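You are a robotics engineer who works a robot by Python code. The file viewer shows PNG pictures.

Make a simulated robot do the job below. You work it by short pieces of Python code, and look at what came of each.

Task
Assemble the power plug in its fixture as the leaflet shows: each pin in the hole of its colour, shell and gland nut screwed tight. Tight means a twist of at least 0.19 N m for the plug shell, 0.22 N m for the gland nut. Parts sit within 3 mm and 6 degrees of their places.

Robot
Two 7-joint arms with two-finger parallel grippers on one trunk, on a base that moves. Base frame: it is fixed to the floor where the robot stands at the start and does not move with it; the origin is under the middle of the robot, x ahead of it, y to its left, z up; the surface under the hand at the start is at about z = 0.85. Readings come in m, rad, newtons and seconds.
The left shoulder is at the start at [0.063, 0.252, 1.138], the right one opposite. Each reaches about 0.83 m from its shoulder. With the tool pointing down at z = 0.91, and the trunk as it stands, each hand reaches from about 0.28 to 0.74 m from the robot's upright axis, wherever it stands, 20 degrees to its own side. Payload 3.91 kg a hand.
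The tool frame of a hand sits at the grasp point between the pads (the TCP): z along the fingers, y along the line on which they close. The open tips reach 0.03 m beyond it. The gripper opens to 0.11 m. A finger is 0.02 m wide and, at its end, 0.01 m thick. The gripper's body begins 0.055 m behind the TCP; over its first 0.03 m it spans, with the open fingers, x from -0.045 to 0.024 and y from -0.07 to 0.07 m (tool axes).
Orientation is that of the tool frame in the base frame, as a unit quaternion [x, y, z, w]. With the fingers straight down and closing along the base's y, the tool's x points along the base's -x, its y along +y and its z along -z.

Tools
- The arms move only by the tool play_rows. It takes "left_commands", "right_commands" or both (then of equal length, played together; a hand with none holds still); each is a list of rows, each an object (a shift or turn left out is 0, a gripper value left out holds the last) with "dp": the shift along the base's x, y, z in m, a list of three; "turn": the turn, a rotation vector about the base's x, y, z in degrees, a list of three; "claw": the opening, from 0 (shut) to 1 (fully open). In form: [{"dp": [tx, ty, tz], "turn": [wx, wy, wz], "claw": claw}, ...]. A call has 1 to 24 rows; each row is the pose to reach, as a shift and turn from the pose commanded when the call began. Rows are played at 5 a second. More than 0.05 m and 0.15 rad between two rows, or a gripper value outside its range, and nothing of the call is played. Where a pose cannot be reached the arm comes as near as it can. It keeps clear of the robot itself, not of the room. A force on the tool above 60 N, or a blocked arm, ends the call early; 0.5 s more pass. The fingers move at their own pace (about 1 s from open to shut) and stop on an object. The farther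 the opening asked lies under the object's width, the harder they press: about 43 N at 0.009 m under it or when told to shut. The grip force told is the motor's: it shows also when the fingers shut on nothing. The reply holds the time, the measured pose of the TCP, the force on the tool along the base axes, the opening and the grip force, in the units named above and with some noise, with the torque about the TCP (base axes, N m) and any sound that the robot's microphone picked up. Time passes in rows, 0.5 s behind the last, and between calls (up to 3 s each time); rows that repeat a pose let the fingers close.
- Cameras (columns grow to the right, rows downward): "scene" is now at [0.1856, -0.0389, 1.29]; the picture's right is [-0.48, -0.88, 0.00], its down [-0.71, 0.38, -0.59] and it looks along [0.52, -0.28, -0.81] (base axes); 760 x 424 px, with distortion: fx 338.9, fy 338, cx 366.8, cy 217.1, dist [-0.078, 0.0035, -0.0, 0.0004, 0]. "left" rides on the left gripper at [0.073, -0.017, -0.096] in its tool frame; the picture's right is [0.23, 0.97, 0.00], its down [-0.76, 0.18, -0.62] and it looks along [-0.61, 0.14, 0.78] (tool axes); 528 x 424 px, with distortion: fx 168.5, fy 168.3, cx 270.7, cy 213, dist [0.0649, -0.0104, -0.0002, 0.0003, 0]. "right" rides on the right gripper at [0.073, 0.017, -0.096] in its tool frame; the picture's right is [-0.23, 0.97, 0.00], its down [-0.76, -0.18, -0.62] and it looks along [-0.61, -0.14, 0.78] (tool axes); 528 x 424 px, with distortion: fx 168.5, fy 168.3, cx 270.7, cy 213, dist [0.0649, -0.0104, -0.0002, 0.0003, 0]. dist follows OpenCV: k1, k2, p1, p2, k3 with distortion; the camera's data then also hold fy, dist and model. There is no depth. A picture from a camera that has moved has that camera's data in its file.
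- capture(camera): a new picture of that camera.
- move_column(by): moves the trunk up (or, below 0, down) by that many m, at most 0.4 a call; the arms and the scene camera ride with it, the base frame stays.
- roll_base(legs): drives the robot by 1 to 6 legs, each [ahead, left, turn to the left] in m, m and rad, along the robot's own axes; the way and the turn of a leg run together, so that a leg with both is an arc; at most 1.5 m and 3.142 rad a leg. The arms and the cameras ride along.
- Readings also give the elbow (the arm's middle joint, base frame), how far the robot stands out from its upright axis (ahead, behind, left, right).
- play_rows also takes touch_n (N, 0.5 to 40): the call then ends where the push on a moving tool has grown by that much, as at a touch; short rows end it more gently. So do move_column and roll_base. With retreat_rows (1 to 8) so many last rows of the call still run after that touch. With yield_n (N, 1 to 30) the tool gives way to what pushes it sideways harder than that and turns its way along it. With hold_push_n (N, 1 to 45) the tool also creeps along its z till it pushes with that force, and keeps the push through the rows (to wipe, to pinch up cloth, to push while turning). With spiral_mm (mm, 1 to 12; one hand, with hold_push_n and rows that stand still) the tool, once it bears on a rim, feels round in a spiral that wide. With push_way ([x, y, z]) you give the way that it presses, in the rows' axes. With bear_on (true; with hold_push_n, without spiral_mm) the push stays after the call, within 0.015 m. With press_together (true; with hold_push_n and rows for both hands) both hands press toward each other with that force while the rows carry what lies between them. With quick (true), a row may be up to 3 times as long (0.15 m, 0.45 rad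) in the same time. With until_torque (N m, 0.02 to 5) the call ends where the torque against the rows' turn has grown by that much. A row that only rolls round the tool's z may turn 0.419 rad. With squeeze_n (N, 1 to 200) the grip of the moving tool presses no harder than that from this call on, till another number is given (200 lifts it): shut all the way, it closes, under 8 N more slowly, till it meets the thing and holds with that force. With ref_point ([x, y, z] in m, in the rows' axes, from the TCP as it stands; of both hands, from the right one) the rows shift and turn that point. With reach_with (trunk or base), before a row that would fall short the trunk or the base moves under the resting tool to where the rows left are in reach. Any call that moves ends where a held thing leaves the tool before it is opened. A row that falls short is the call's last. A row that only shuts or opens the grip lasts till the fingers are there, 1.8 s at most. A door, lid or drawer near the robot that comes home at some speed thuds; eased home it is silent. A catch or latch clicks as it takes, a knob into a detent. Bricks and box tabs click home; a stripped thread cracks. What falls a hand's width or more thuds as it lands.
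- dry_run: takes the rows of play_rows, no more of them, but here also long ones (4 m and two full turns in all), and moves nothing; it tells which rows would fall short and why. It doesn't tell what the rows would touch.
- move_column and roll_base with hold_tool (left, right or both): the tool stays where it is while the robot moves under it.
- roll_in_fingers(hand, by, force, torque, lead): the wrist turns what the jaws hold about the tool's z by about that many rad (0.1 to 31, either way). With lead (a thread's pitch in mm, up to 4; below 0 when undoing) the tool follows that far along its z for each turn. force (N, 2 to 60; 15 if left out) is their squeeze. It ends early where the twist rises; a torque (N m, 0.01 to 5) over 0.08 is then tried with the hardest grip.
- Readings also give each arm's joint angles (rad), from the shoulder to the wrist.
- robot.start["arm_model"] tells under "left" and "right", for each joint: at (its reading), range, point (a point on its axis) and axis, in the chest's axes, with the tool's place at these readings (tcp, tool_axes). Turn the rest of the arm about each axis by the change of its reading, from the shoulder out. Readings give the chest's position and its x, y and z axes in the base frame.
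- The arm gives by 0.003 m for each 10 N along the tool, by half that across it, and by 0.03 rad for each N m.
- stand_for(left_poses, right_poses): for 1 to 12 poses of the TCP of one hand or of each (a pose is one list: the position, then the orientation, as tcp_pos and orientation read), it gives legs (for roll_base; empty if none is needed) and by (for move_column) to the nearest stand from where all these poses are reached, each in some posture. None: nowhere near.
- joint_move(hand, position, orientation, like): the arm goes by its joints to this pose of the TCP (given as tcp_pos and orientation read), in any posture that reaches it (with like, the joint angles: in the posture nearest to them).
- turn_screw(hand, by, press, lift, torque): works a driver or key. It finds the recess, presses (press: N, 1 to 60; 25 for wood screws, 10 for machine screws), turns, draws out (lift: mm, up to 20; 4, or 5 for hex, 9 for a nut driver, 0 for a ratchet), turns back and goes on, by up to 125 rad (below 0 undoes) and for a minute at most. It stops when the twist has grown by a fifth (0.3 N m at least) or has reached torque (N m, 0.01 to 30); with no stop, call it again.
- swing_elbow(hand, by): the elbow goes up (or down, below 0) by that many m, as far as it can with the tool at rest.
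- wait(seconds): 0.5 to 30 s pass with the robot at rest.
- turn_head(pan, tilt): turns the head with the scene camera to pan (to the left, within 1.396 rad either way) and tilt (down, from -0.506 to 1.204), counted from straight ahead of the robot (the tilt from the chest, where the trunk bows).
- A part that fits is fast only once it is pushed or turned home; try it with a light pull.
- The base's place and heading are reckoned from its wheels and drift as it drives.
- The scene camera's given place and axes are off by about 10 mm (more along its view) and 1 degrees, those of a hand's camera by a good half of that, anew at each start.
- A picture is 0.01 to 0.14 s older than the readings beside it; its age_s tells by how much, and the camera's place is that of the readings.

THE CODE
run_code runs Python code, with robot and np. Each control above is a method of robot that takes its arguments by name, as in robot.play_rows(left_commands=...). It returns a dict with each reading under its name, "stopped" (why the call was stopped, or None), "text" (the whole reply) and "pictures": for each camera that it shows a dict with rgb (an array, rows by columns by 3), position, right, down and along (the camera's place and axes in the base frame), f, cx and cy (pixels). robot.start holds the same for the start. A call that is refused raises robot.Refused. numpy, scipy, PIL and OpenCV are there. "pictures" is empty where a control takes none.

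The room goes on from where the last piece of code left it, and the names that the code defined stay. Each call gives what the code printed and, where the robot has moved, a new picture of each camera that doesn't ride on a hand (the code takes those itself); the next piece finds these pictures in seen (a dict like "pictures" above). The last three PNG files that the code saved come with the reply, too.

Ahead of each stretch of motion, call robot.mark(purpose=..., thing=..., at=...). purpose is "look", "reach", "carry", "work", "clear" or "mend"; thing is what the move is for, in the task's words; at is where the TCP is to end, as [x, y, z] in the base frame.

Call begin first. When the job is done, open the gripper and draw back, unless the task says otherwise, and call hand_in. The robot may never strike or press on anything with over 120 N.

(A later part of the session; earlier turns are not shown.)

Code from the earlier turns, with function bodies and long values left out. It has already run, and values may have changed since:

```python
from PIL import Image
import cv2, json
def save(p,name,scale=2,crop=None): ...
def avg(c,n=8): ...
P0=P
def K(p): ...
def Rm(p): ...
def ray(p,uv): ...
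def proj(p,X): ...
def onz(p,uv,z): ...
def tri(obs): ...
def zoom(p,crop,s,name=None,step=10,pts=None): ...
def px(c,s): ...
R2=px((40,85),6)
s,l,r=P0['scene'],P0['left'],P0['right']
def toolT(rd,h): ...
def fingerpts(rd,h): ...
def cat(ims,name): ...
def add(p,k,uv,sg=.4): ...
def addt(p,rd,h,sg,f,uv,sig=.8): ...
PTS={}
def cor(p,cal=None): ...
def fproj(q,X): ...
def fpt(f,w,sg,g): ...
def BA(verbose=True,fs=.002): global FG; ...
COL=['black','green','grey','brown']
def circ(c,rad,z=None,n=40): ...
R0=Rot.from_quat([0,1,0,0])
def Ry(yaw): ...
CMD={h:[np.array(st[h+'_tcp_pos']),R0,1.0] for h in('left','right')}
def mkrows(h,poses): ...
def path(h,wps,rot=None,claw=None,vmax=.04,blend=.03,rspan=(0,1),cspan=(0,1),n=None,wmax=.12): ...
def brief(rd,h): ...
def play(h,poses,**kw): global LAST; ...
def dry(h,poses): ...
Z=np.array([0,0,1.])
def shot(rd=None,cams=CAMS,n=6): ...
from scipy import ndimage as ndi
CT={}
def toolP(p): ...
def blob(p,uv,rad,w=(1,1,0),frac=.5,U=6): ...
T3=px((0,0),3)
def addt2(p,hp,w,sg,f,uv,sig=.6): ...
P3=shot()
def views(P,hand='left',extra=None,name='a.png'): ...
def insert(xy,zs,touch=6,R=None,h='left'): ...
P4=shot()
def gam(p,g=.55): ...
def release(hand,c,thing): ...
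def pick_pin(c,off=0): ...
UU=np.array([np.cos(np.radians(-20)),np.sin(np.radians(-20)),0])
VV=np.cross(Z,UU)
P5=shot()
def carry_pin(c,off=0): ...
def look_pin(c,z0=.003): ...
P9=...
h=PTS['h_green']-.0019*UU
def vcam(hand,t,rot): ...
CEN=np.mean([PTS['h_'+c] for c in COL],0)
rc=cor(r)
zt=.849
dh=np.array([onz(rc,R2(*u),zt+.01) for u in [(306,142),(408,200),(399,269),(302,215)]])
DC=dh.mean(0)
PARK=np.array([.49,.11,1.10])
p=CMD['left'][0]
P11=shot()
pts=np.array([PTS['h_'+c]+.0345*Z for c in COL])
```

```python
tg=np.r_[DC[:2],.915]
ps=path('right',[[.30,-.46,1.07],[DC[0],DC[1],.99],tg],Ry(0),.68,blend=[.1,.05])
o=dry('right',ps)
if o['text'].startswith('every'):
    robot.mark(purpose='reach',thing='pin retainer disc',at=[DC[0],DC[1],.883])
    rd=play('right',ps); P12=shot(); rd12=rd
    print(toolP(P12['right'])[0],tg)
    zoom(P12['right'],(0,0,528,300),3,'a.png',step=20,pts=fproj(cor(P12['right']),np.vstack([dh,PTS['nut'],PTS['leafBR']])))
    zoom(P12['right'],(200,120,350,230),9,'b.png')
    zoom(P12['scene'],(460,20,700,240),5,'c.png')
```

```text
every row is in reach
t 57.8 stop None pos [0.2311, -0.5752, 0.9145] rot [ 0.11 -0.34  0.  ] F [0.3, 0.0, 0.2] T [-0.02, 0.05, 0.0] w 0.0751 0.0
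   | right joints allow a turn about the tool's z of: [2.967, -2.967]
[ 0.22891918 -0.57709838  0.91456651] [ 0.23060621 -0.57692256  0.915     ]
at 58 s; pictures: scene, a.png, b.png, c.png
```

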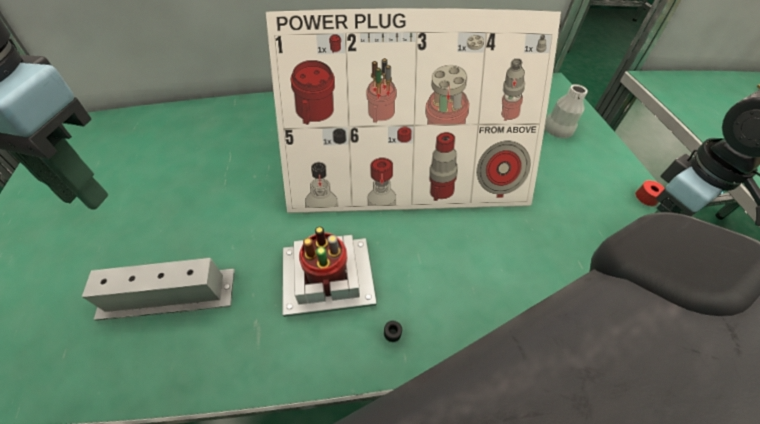

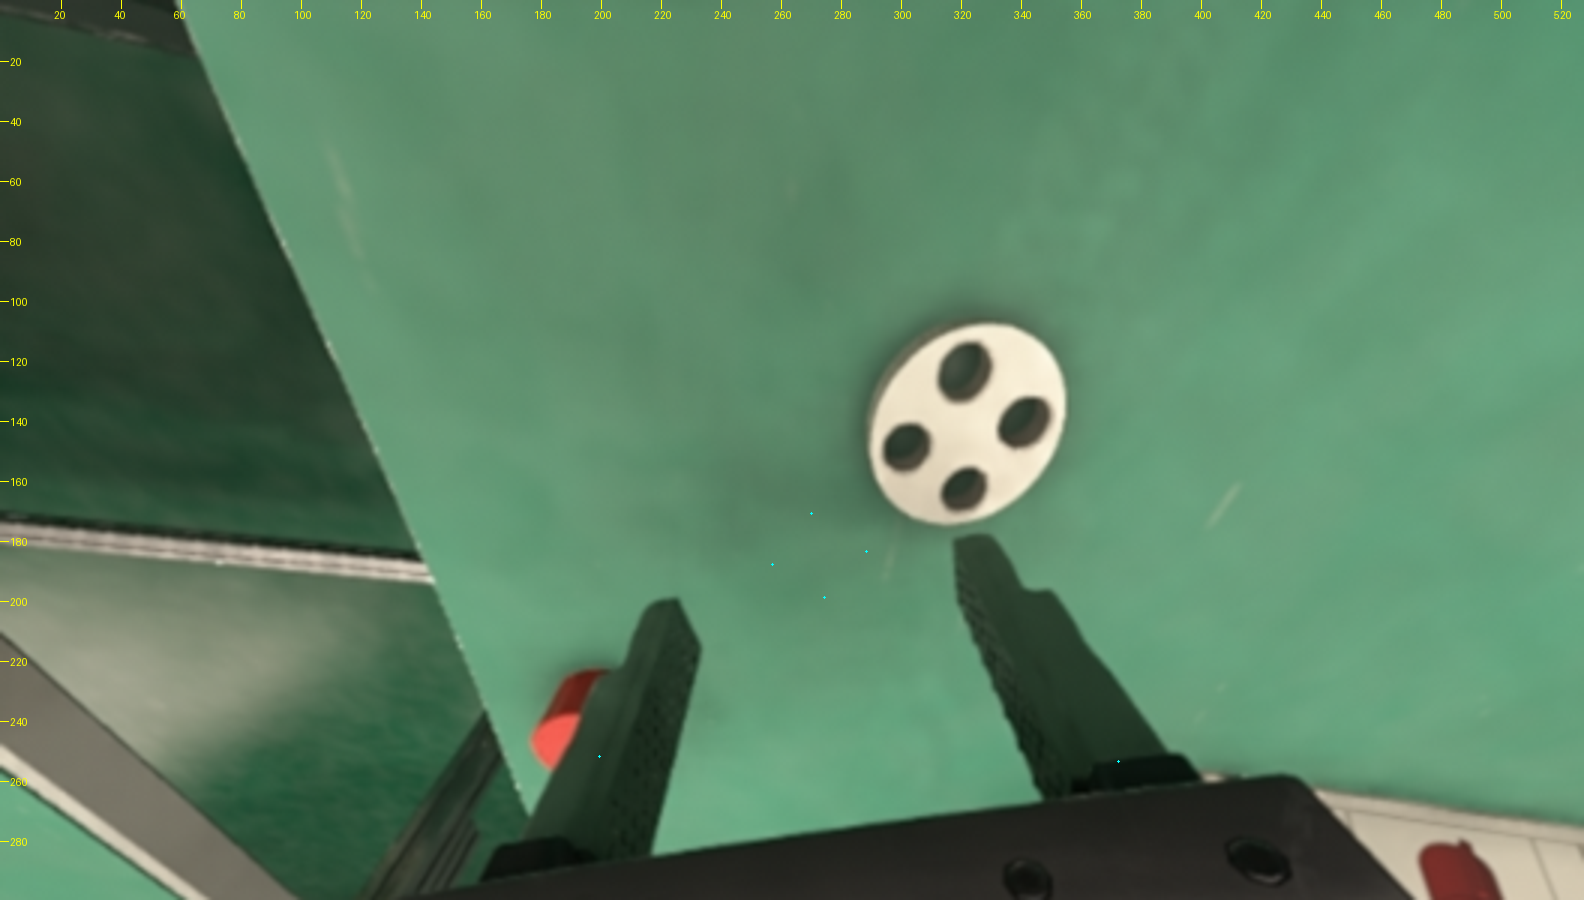

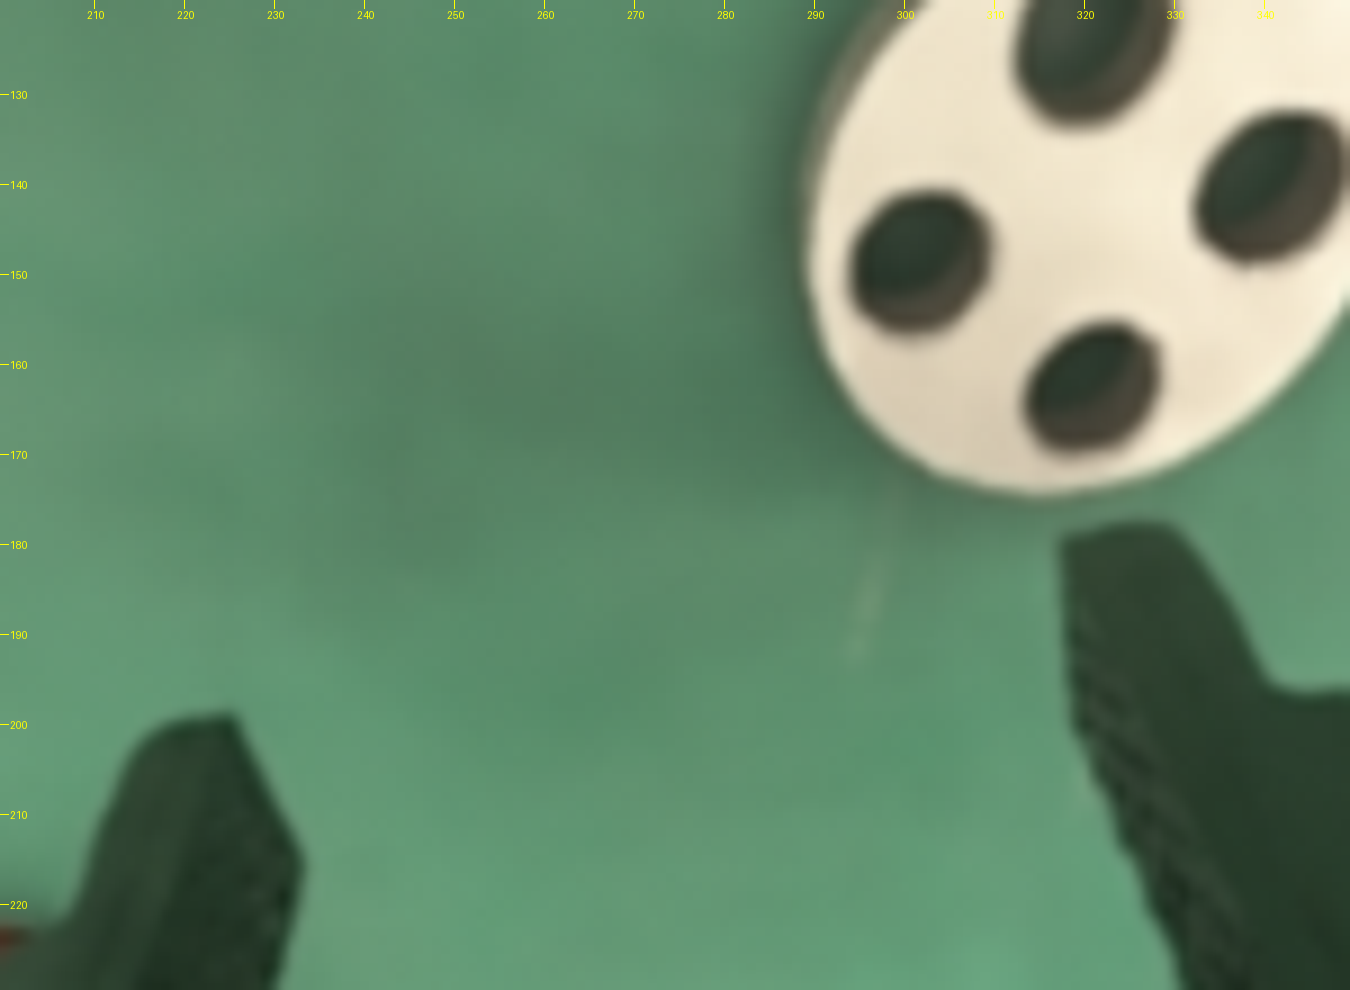

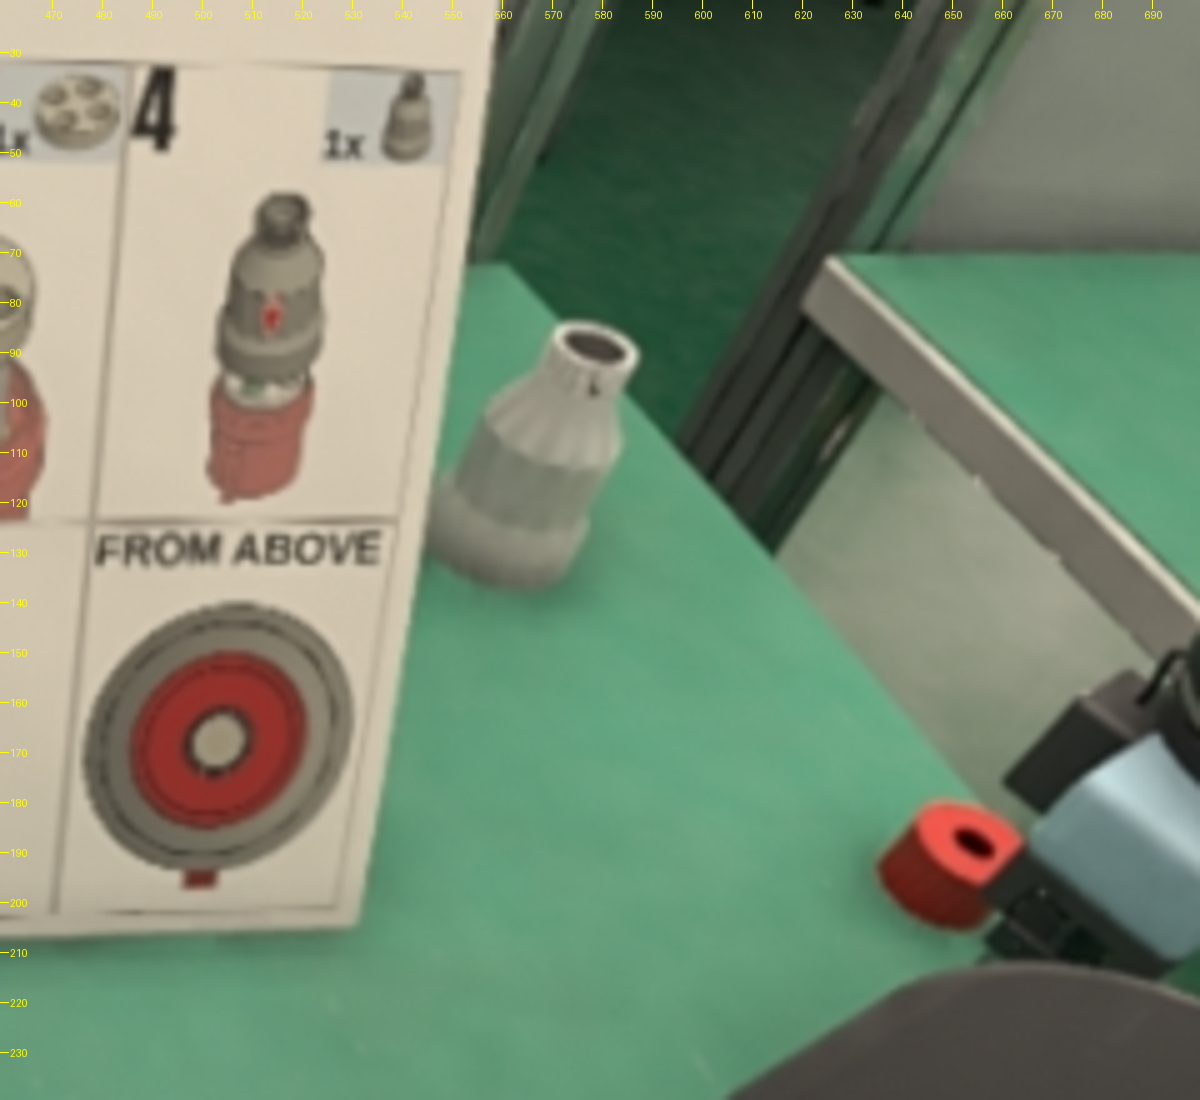

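```python
ims=[zoom(P['right'],(40,60,160,190),3,step=20) for P in (P0,P3,P5,P9,P11)]
cat(ims,'a.png')
r12=P12['right']; q=cor(r12)
print([onz(rc,R2(*u),zt).round(3) for u in [(425,80),(643,325),(828,170)]])
print([onz(q,T3(*u),zt).round(3) for u in [(888,562),(1222,505)]])
print([onz(q,T3(*u),zt+.01).round(4) for u in [(964,371),(1024,422),(964,489),(906,447)]])
```

```text
[array([ 0.209, -0.542,  0.849]), array([ 0.275, -0.529,  0.849]), array([ 0.249, -0.45 ,  0.849])]
[array([ 0.244, -0.555,  0.849]), array([ 0.249, -0.449,  0.849])]
[array([ 0.187 , -0.5289,  0.859 ]), array([ 0.2035, -0.5136,  0.859 ]), array([ 0.2185, -0.53  ,  0.859 ]), array([ 0.2022, -0.5453,  0.859 ])]
at 58 s; pictures: a.png
```

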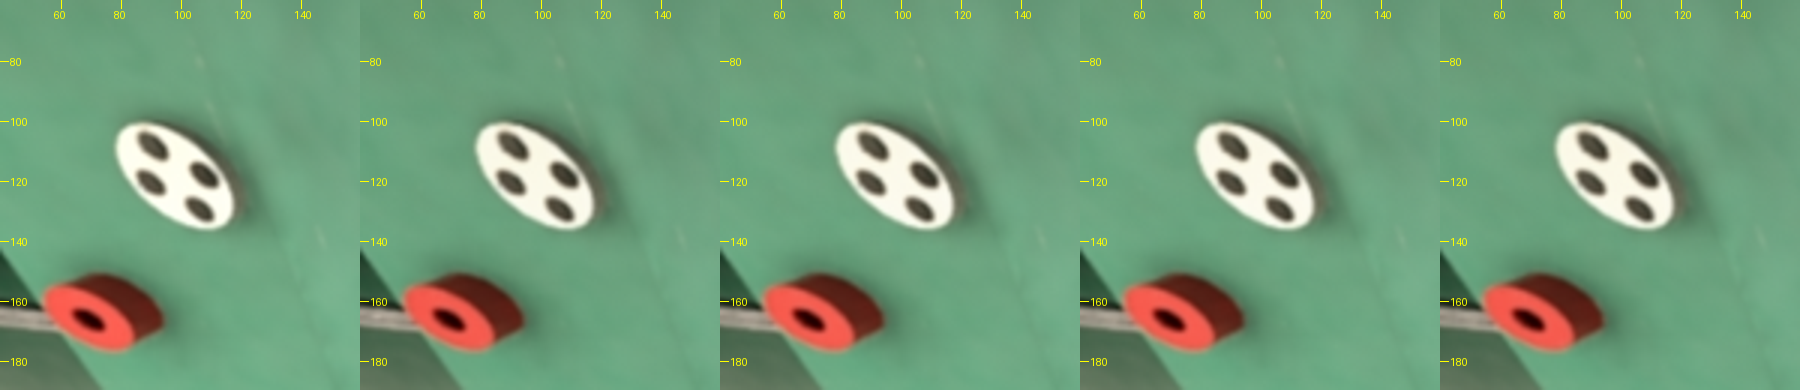

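```python
def rect(p,c,z,half=.04,res=.0001,q=None):
    q=q or cor(p); n=int(2*half/res); g=(np.arange(n)+.5)*res-half
    X=np.stack([c[0]-g[:,None]+0*g[None,:],c[1]-g[None,:]+0*g[:,None],np.full((n,n),z)],-1)  # up=+x, left=+y
    uv=fproj(q,X).astype(np.float32)
    return cv2.remap(p['rgb'],uv[...,0],uv[...,1],cv2.INTER_CUBIC),X
def disc_meas(p,c,z,thr=None,q=None):
    im,X=rect(p,c,z,q=q); gr=im[...,0].astype(float); thr=thr or (np.percentile(gr,90)+60)/2
    lab,n=ndi.label(gr<thr); H=[]
    for i in range(1,n+1):
        m=lab==i; rad=np.sqrt(m.sum()/np.pi)*.1
        if 4<rad<9: H.append(np.r_[X[m].mean(0),rad])
    H=np.array(H); C=H[:,:3].mean(0)
    full=ndi.binary_fill_holes(gr>thr)
    print('centre',C.round(4),'outer r',np.sqrt(full.sum()/np.pi)*.1,X[full].mean(0).round(4))
    for x in H: print('  ',x[:2].round(4),'R',(np.linalg.norm(x[:3]-C)*1000).round(2),'ang',np.degrees(np.arctan2(x[1]-C[1],x[0]-C[0])).round(1),'r',x[3].round(2))
    return im,C,H
T9=px((200,120),9)
addt2(r12,r12,.0751,-1,'in+',T9(236,711));addt2(r12,r12,.0751,-1,'in-',T9(307,860));addt2(r12,r12,.0751,1,'in+',T9(1060,537));addt2(r12,r12,.0751,1,'in-',T9(1072,728))
BA(False)
im,DC2,H=disc_meas(r12,[.2028,-.5295],.859)
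im0,_,_=disc_meas(r,DC,.859)
cat([Image.fromarray(im),Image.fromarray(im0)],'a.png')
print([PTS['h_'+c] for c in COL],PTS['c_nl'],PTS['rk_bn'],PTS['seal'])
```

```text
scene [ -1.5  -7.7 -11.2  15.   -4.9  -9.2   0. ] [1.  1.1 1.  2.6 2.1 1.2 1.8]
left [ 0.4 -4.1  4.1 11.   1.6  2.5 -0.9] [0.3 0.5 1.  1.1 1.5 1.6 1.8]
right [-4.4 -8.7 -1.1 -3.9 10.9 12.3  0. ] [0.4 0.7 1.  3.4 1.9 1.8 2. ]
FG [-0.33 -0.15 -0.07  0.71] rms 0.4721970992166233
centre [ 0.2033 -0.5294  0.859 ] outer r 26.13062800530656 [ 0.2035 -0.5291  0.859 ]
   [ 0.219  -0.5301] R 15.73 ang -2.3 r 6.76
   [ 0.2038 -0.5136] R 15.79 ang 87.9 r 6.66
   [ 0.2026 -0.5452] R 15.74 ang -92.2 r 6.73
   [ 0.1876 -0.5288] R 15.71 ang 177.8 r 6.69
centre [ 0.2314 -0.577   0.859 ] outer r 26.20507265699908 [ 0.2314 -0.5778  0.859 ]
   [ 0.2468 -0.5783] R 15.54 ang -4.9 r 6.14
   [ 0.2327 -0.5614] R 15.62 ang 85.2 r 6.15
   [ 0.2301 -0.5925] R 15.52 ang -94.7 r 5.87
   [ 0.2158 -0.5758] R 15.56 ang 175.5 r 6.13
[array([ 0.43335928, -0.09941845,  0.91338484]), array([ 0.40395757, -0.08840456,  0.91332759]), array([ 0.41303817, -0.10851427,  0.91338514]), array([ 0.42376608, -0.0790703 ,  0.91337223])] [ 0.38910396 -0.01372291  0.85578685] [0.43801492 0.04818427 0.8516552 ] [ 0.29896709 -0.13577097  0.86631762]
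at 58 s; pictures: a.png
```

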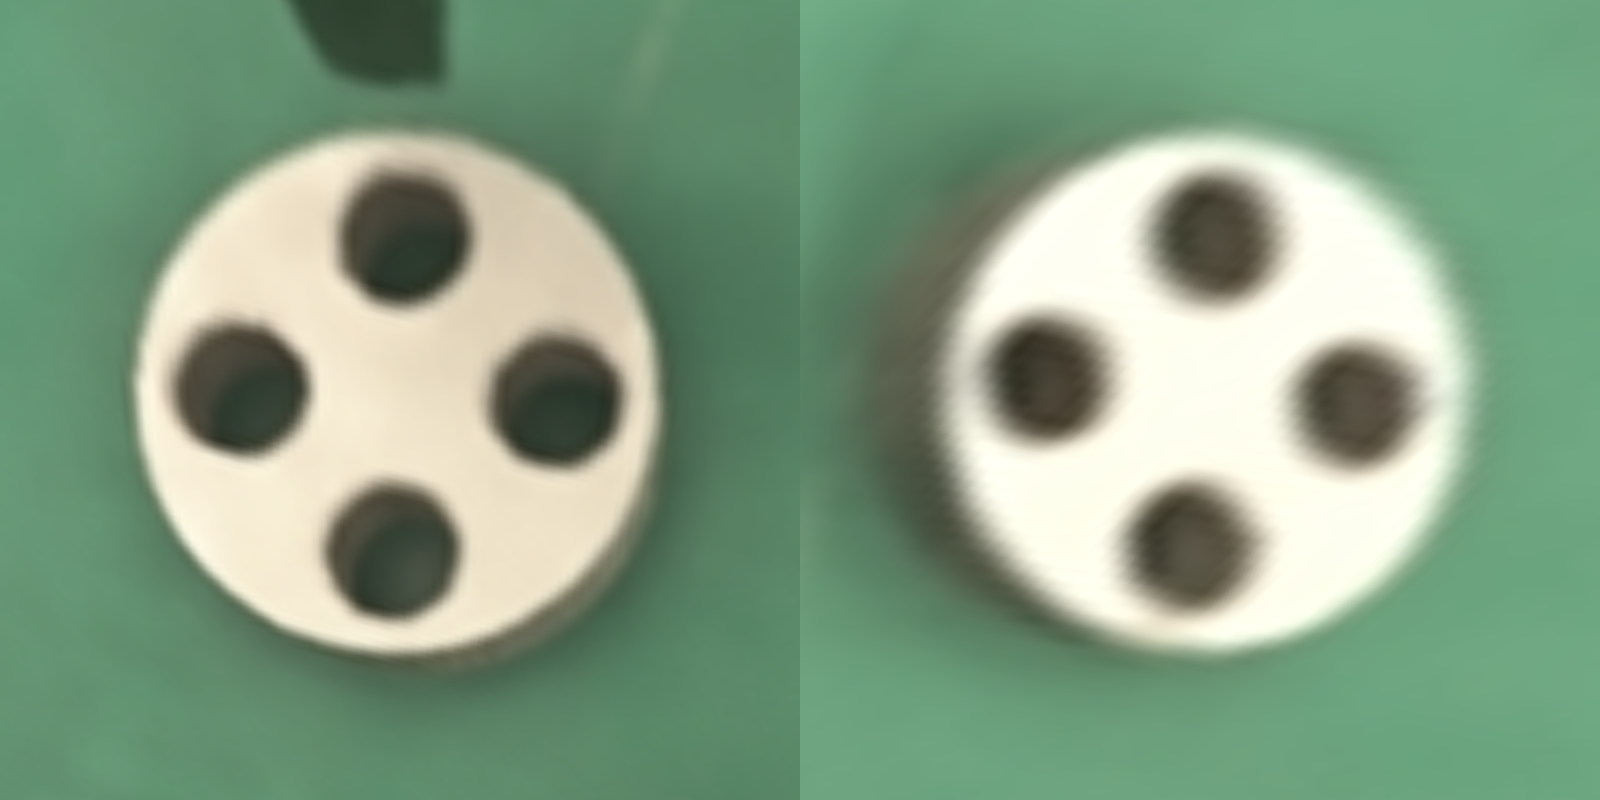

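```python
CEN=np.mean([PTS['h_'+c] for c in COL],0)
def ov(p,pts,hw,sc_,ctr,shift=None):
    q=cor(p); u=fproj(q,ctr).round().astype(int); uv=fproj(q,pts)
    if shift is not None: uv=uv+shift
    return zoom(p,(u[0]-hw,u[1]-hw,u[0]+hw,u[1]+hw),sc_,pts=uv)
pts=np.vstack([circ(CEN,.0292,CEN[2]+.009,60),circ(CEN,.027,CEN[2]+.009,60),circ(CEN,.027,CEN[2],60)])
p=P4['left']; sh=np.mean([np.array([234.5,179.84])-fproj(cor(p),PTS['h_grey']),np.array([255.28,166.48])-fproj(cor(p),PTS['h_green'])],0)
cat([ov(p,pts,42,8,CEN,sh),ov(r,pts,28,11,CEN),ov(s,pts,28,11,CEN)],'a.png')
pts=np.vstack([circ(PTS['p_'+c],.0072,.9041+dz,24) for c in COL for dz in (0,.003)])
cat([ov(s,pts,16,18,PTS['p_brown']-.03*Z),ov(r,pts,16,18,PTS['p_brown']-.03*Z),ov(P3['left'],pts,20,16,PTS['p_grey']-.03*Z)],'b.png')
```

```text
at 58 s; pictures: a.png, b.png
```

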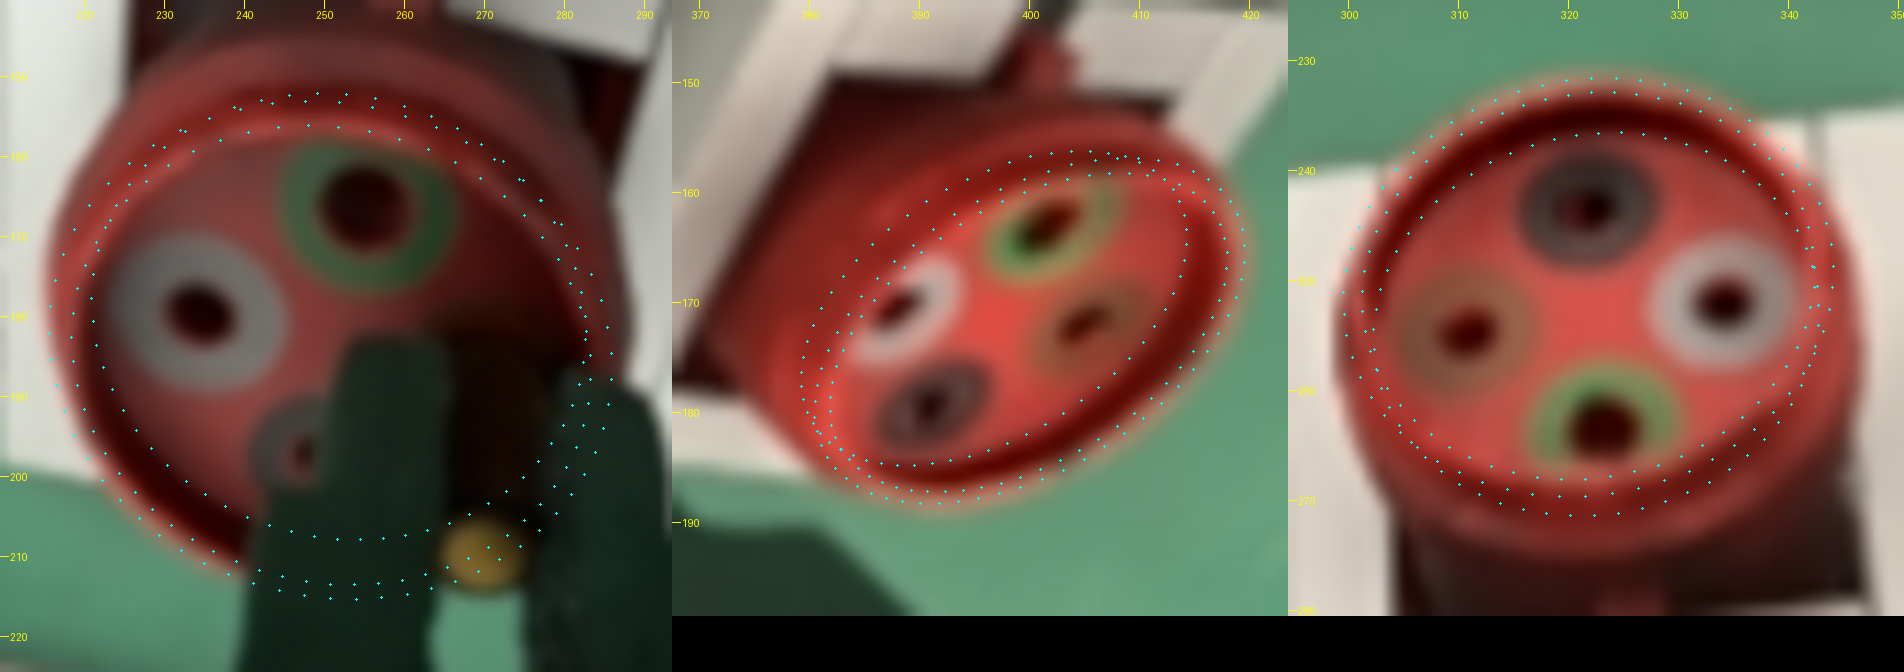

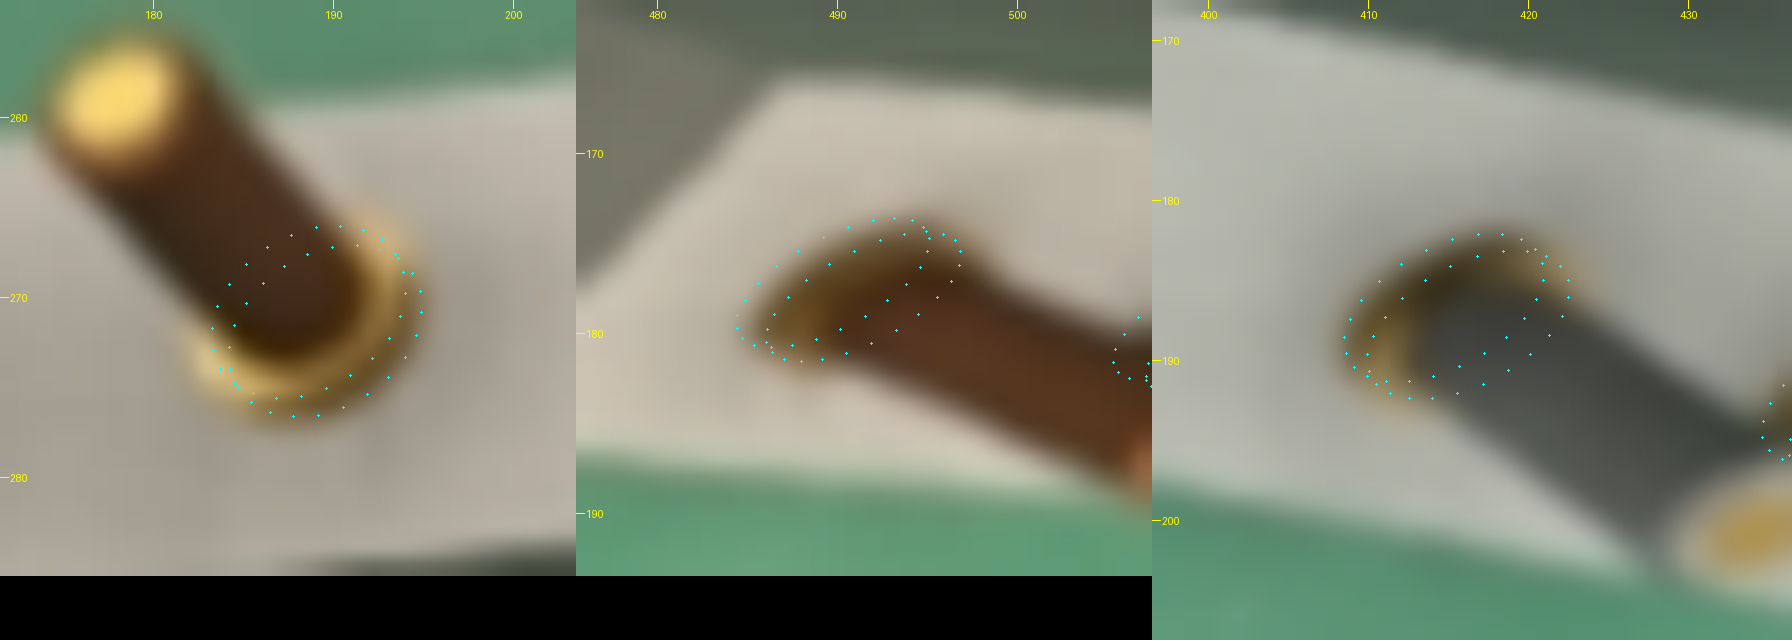

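```python
g=np.r_[DC2[0]+.0006,DC2[1]+.0004,.8848]
ps=path('right',[[g[0],g[1],.912],g],Ry(-2.2),blend=.018,vmax=.018)
o=dry('right',ps)
if o['text'].startswith('every'):
    robot.mark(purpose='reach',thing='pin retainer disc',at=g.tolist())
    rd=play('right',ps); P13=shot(cams=['right']); r13=P13['right']
    print(toolP(r13)[0],g)
    im,C,H13=disc_meas(r13,DC2,.859)
    cat([Image.fromarray(im),zoom(r13,(200,140,350,260),6)],'a.png')
```

```text
every row is in reach
t 59.4 stop None pos [0.2063, -0.5282, 0.8841] rot [-2.41  0.   -0.  ] F [0.0, 0.1, -0.4] T [0.02, 0.0, -0.01] w 0.0751 0.1
   | right joints allow a turn about the tool's z of: [2.618, -3.142]
[ 0.20424715 -0.5290179   0.88388385] [ 0.20385262 -0.52902011  0.8848    ]
centre [ 0.205  -0.5306  0.859 ] outer r 26.279669795464738 [ 0.2058 -0.5306  0.859 ]
   [ 0.2207 -0.5311] R 15.69 ang -1.9 r 6.53
   [ 0.2056 -0.5149] R 15.72 ang 87.7 r 6.87
   [ 0.2045 -0.5464] R 15.77 ang -91.8 r 6.82
   [ 0.1892 -0.5301] R 15.82 ang 177.9 r 6.92
at 59 s; pictures: scene, a.png
```

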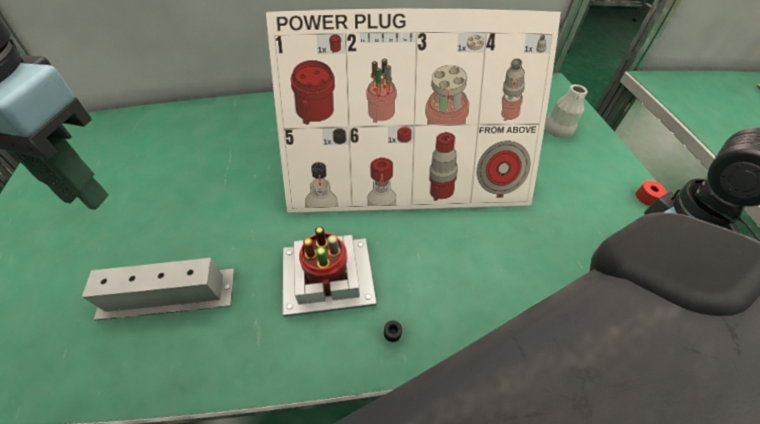

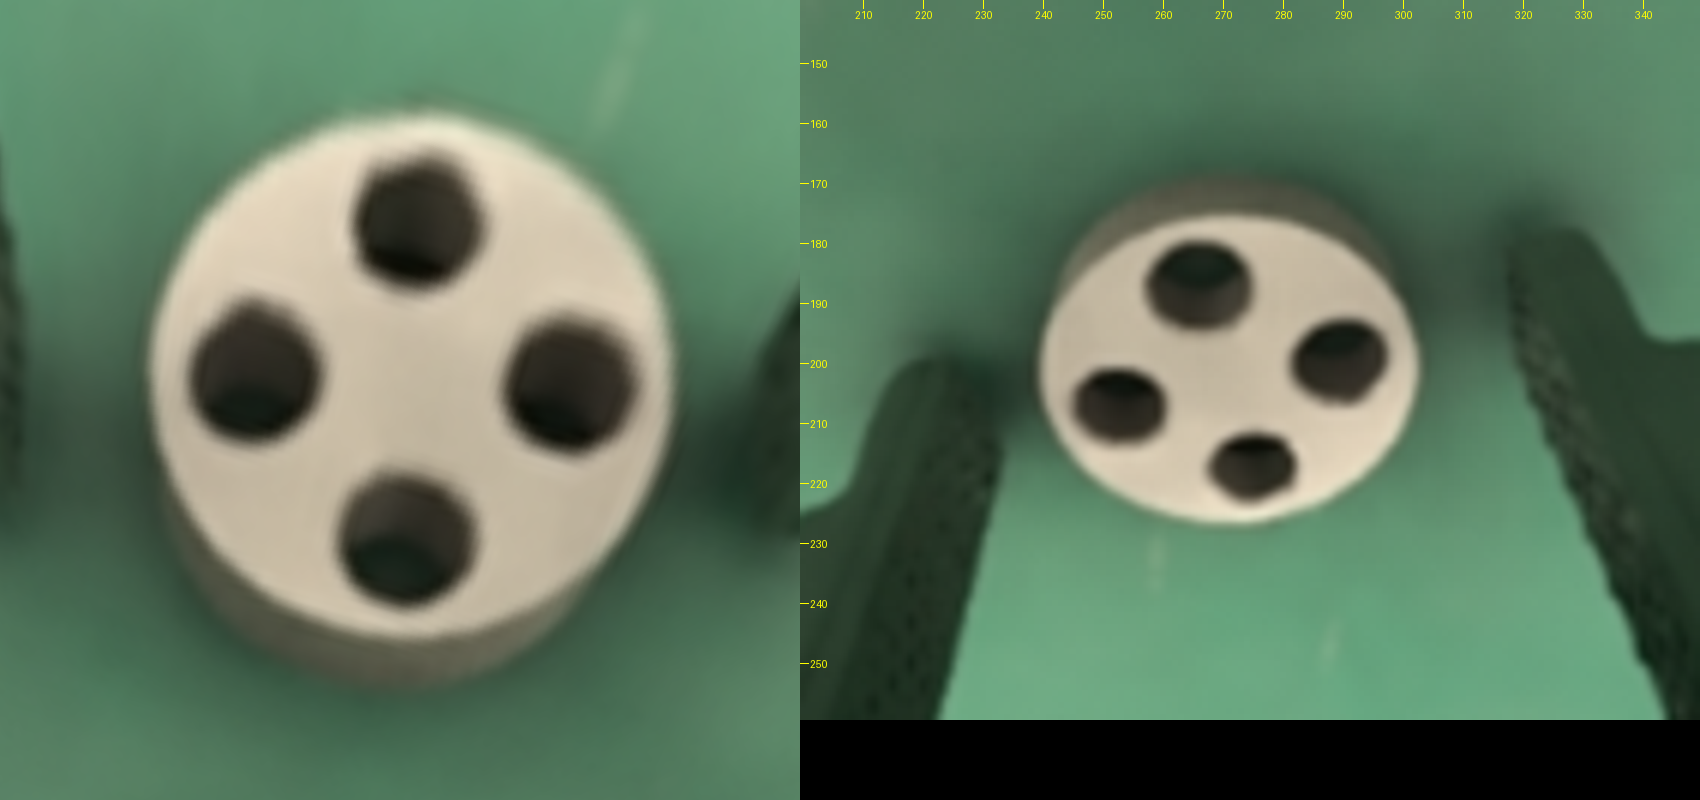

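```python
rd=play('right',[(g,Ry(-2.2),0.0)],squeeze_n=22)
r14=shot(cams=['right'])['right']
QH=vcam('right',[0,0,0],R0)   # hand camera with the TCP at the origin
im,C14,H14=disc_meas(r14,[0,0],-.025,q=QH)
cat([Image.fromarray(im),zoom(r14,(200,140,350,260),6)],'a.png')
ps=path('right',[[g[0]+.01,g[1],.97],[.375,-.30,1.01],[CEN[0],CEN[1],1.02],[CEN[0],CEN[1],.992]],Ry(-20.3),blend=[.06,.12,.02],vmax=.04)
dry('right',ps); print(len(ps))
```

```text
t 61.0 stop None pos [0.2063, -0.5284, 0.8841] rot [-2.41  0.   -0.  ] F [-0.6, -0.4, 0.0] T [0.04, 0.02, -0.01] w 0.049 21.0
   | left_mean force: [-0.01, -0.18, -0.15]
   | right_mean force: [-0.04, 0.03, 0.21]
   | right joints allow a turn about the tool's z of: [2.618, -3.142]
centre [ 0.001   0.0048 -0.025 ] outer r 25.068816774837654 [ 0.0017  0.0011 -0.025 ]
   [ 0.0165 -0.0004] R 16.39 ang -18.4 r 6.56
   [0.001  0.0154] R 10.58 ang 89.9 r 7.24
   [-0.0146 -0.0006] R 16.5 ang -160.8 r 6.96
every row is in reach
20
at 61 s; pictures: scene, a.png
```

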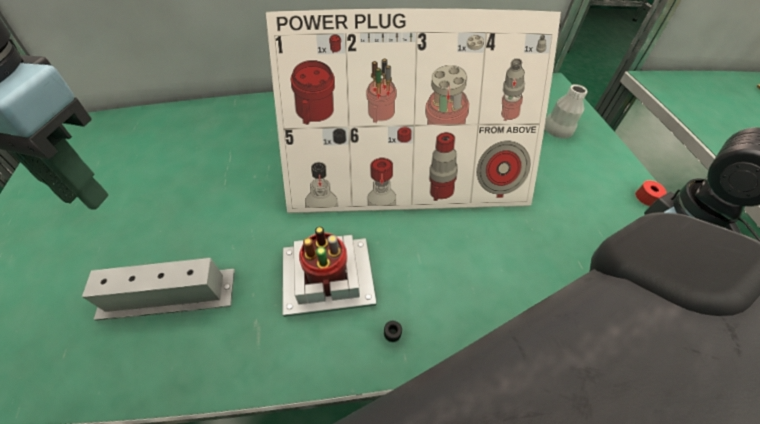

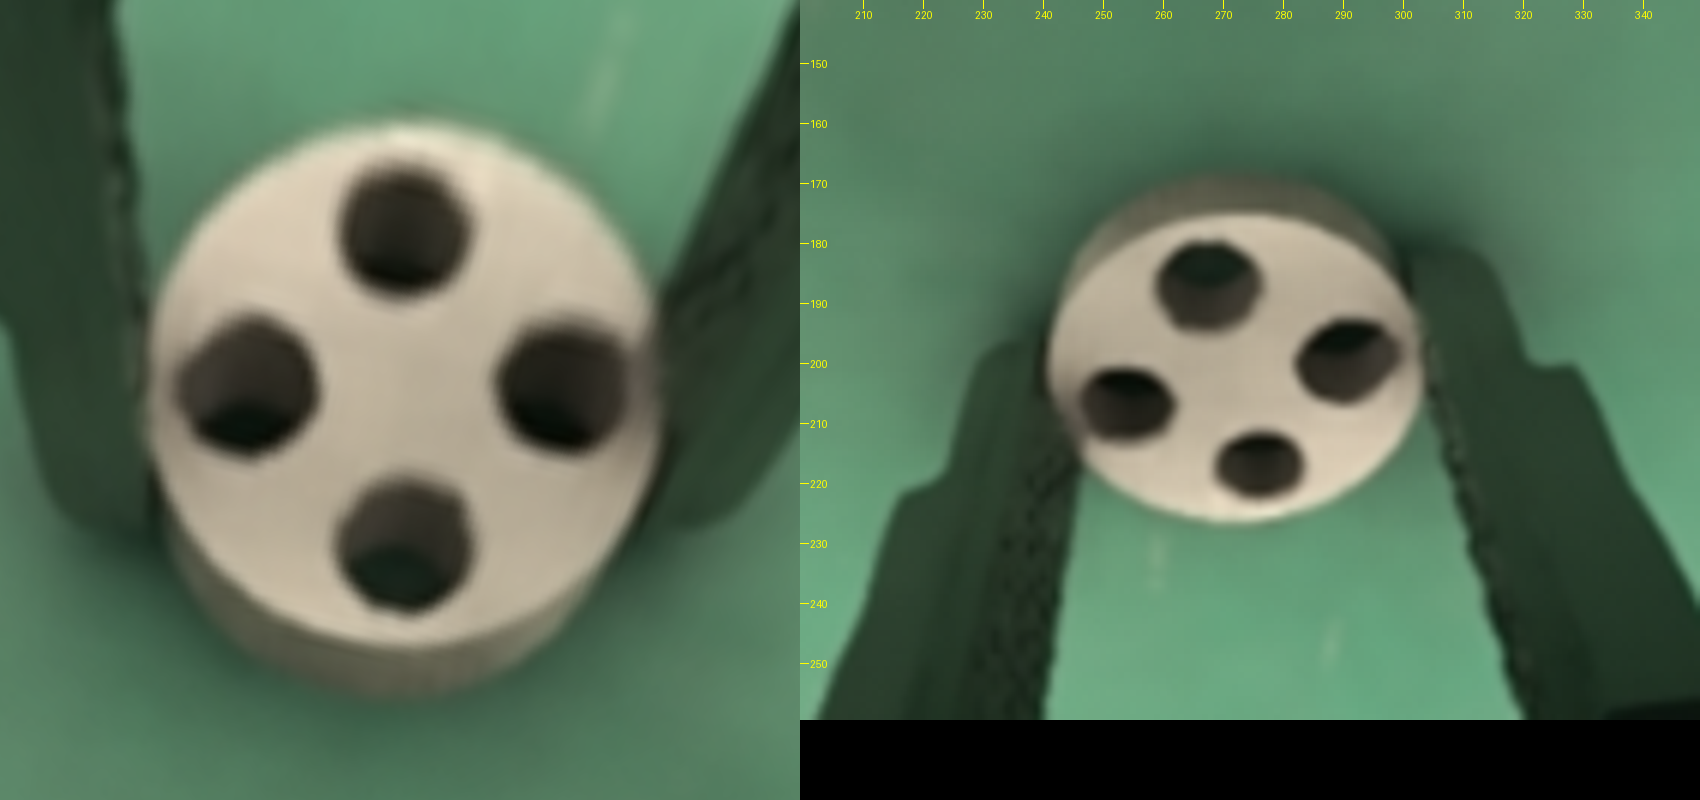

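```python
YD=Ry(-20.5); tg=np.r_[(CEN-.001*UU+.0004*VV)[:2],.990]
ps=path('right',[[g[0]+.01,g[1],.97],[.375,-.30,1.01],[tg[0],tg[1],1.015],tg],YD,blend=[.06,.12,.02],n=22)
robot.mark(purpose='carry',thing='pin retainer disc',at=[tg[0],tg[1],.952])
rd=play('right',ps)
P15=shot(); print(toolP(P15['right'])[0],tg,rd['right_joint angles'])
def views2(P,pts,zc=.035,name='a.png',hw=(50,45,45),g=.8):
    ims=[]
    for c,w in zip(('right','left','scene'),hw):
        q=cor(P[c]); u=fproj(q,CEN+zc*Z).round().astype(int)
        ims.append(zoom(gam(P[c],g),(u[0]-w,u[1]-w-10,u[0]+w,u[1]+w+10),max(2,int(330/w)),pts=fproj(q,pts) if pts is not None else None))
    cat(ims,name)
PT=np.array([PTS['h_'+c]+.0345*Z for c in COL])
views2(P15,np.vstack([PT,PT+.017*Z,circ(CEN,.026,.965)]))
```

```text
t 65.8 stop None pos [0.4182, -0.0929, 0.9895] rot [-20.73  -0.13   0.09] F [0.1, -0.4, -0.3] T [0.03, -0.03, 0.03] w 0.049 20.0
   | right joints allow a turn about the tool's z of: [1.047, -4.712]
[ 0.41789547 -0.09255711  0.98981126] [ 0.41772739 -0.093134    0.99      ] [1.986, 0.525, -1.391, 2.023, 1.6, -1.728, 1.859]
at 66 s; pictures: scene, a.png
```

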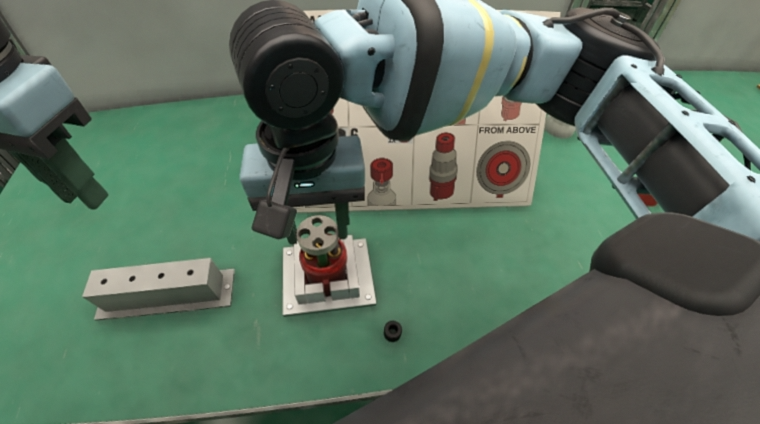

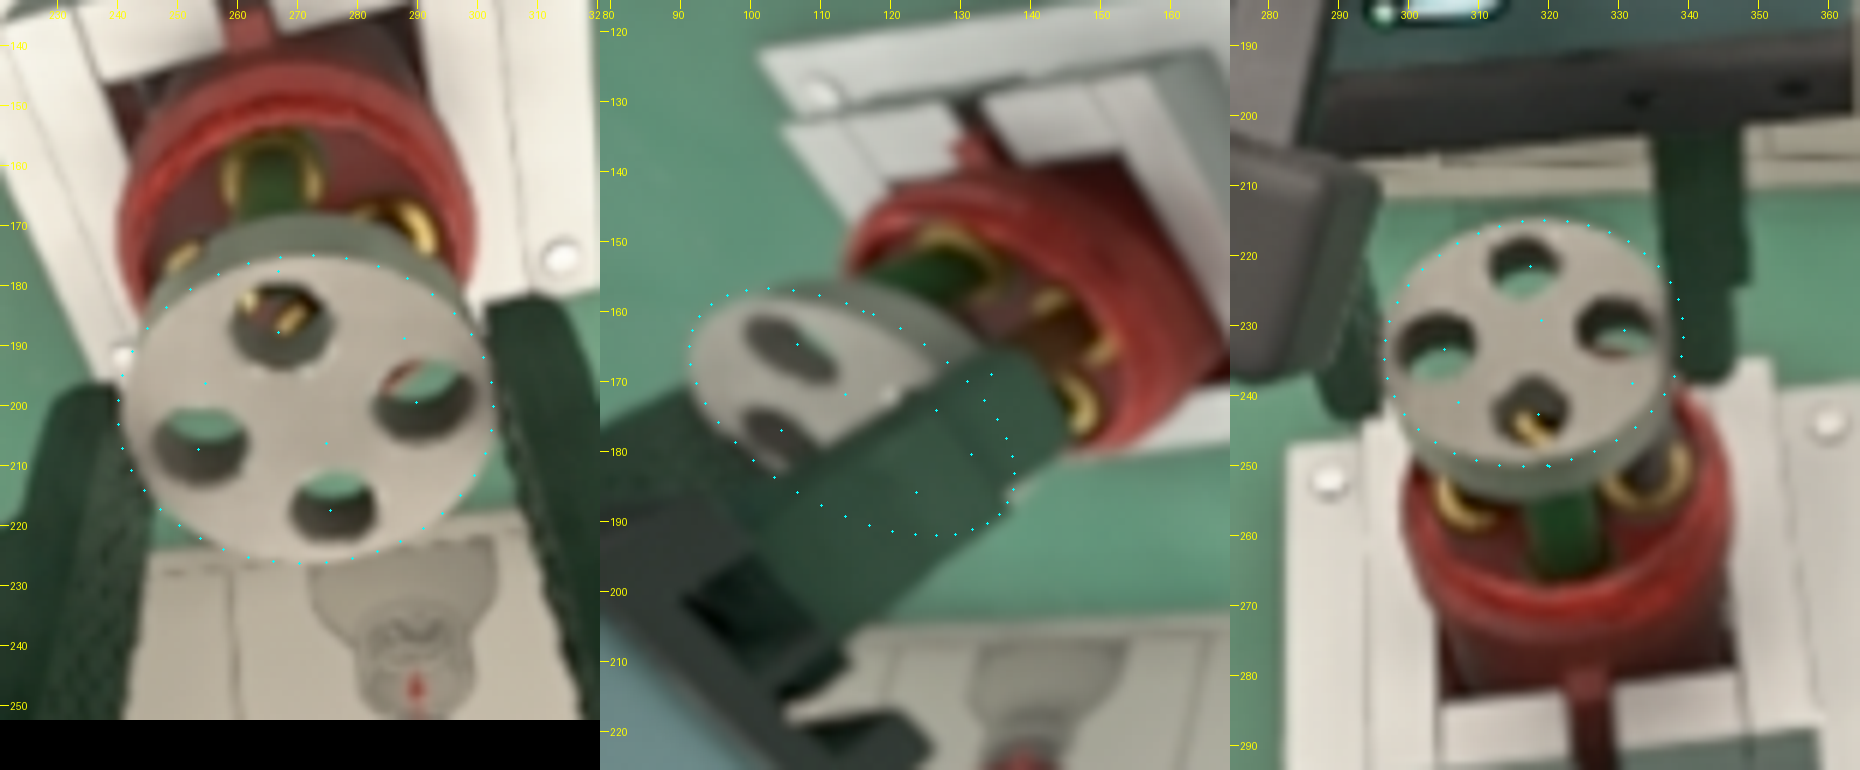

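```python
h=CEN-.001*UU-.0002*VV
rd=insert(h,[.988,.986,.984,.982,.980,.977,.973,.969,.965,.962,.959,.957,.955,.953,.951,.949,.947],touch=6,R=YD,h='right')
P16=shot(); print(toolP(P16['right'])[0])
views2(P16,np.vstack([PT,circ(CEN,.026,.927)]),zc=.02)
```

```text
t 69.5 stop stopped in row 16 (right hand): the force on the tool changed by as much as was asked; the commanded pose now lies on the row's line, as far along as the tool got pos [0.4182, -0.0946, 0.9546] rot [-20.73  -0.13   0.09] F [0.3, 0.2, 0.9] T [0.02, -0.02, 0.02] w 0.049 20.2
   | right joints allow a turn about the tool's z of: [1.047, -4.712]
   | stopped in row 16 (right hand): the force on the tool changed by as much as was asked; the commanded pose now lies on the row's line, as far along as the tool got
[ 0.41561278 -0.09419277  0.95494646]
at 69 s; pictures: scene, a.png
```

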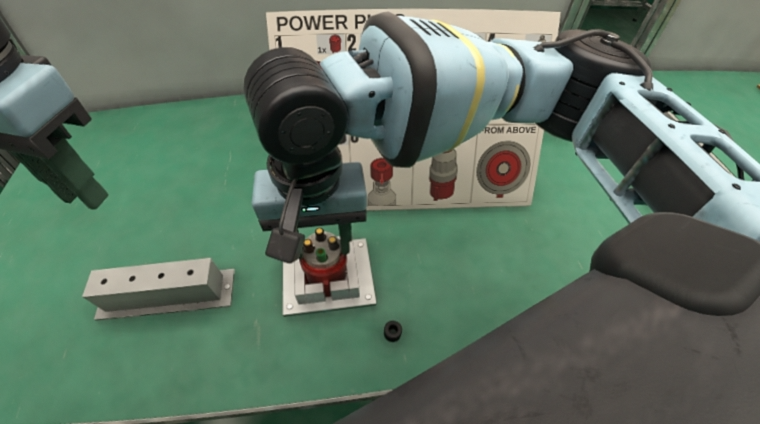

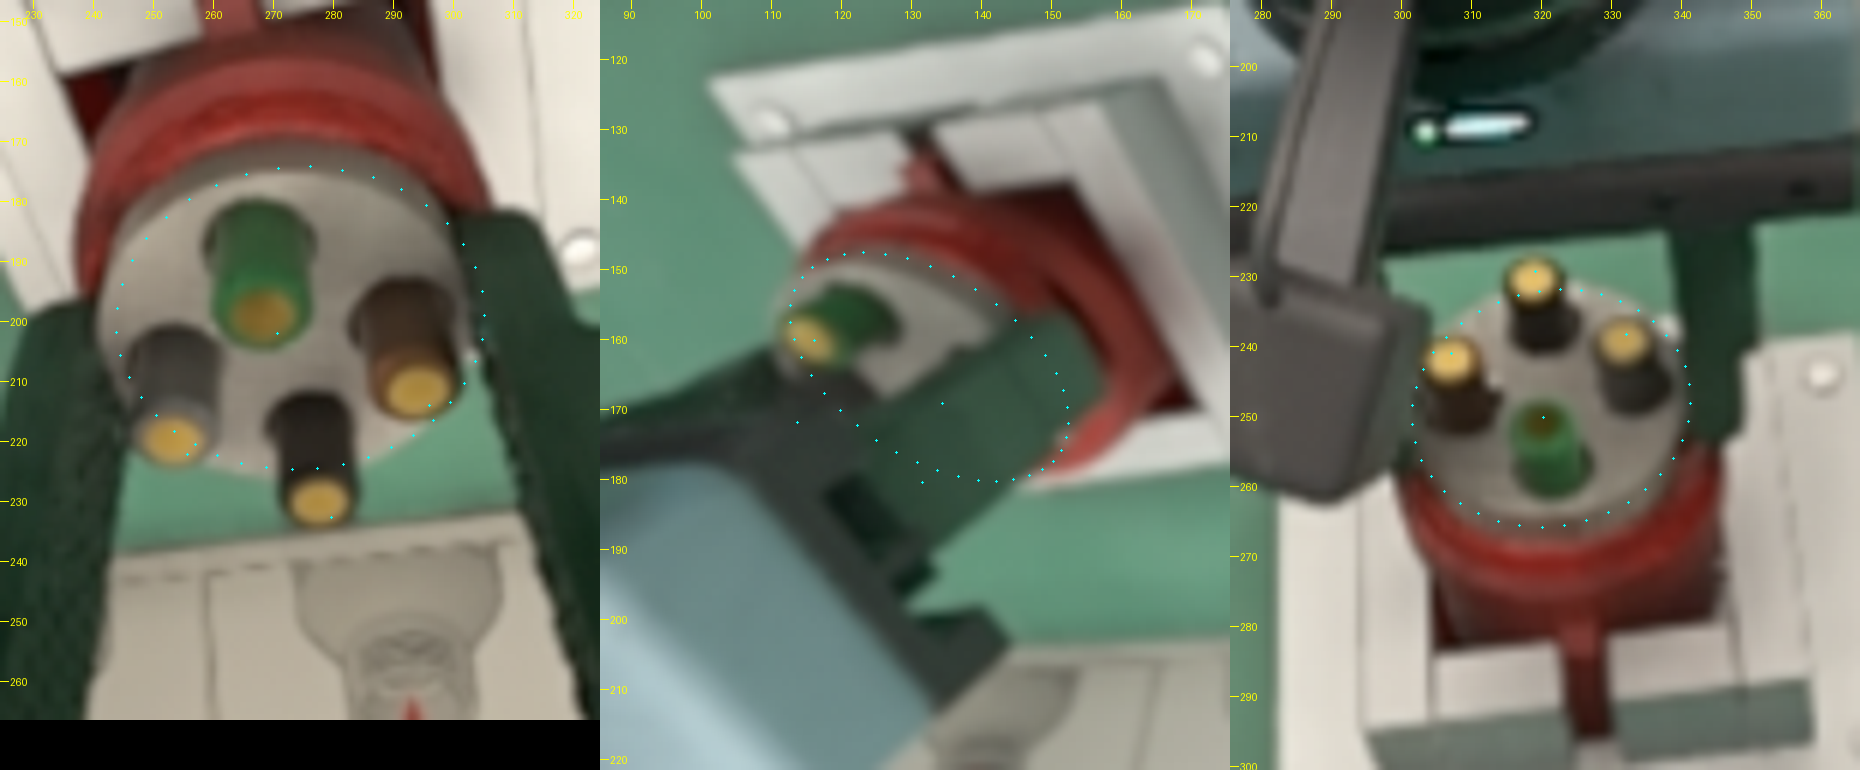

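```python
CMD['right']=[np.r_[h[:2],.9544],YD,0.0]
release('right',.56,'pin retainer disc')
P17=shot()
views2(P17,np.vstack([PT,circ(CEN,.026,.927)]),zc=.02)
cat([zoom(gam(P['right'],.7),(225,145,320,245),8) for P in (P16,P17)],'b.png')
```

```text
t 70.0 stop None pos [0.4164, -0.0926, 0.9556] rot [-20.73  -0.13   0.09] F [0.7, -0.3, 0.4] T [0.02, 0.0, 0.0] w 0.0613 0.1
   | left_mean force: [-0.03, 0.14, -0.05]
   | right_mean force: [0.0, 0.07, 0.33]
   | right joints allow a turn about the tool's z of: [1.047, -4.712]
at 70 s; pictures: scene, a.png, b.png
```

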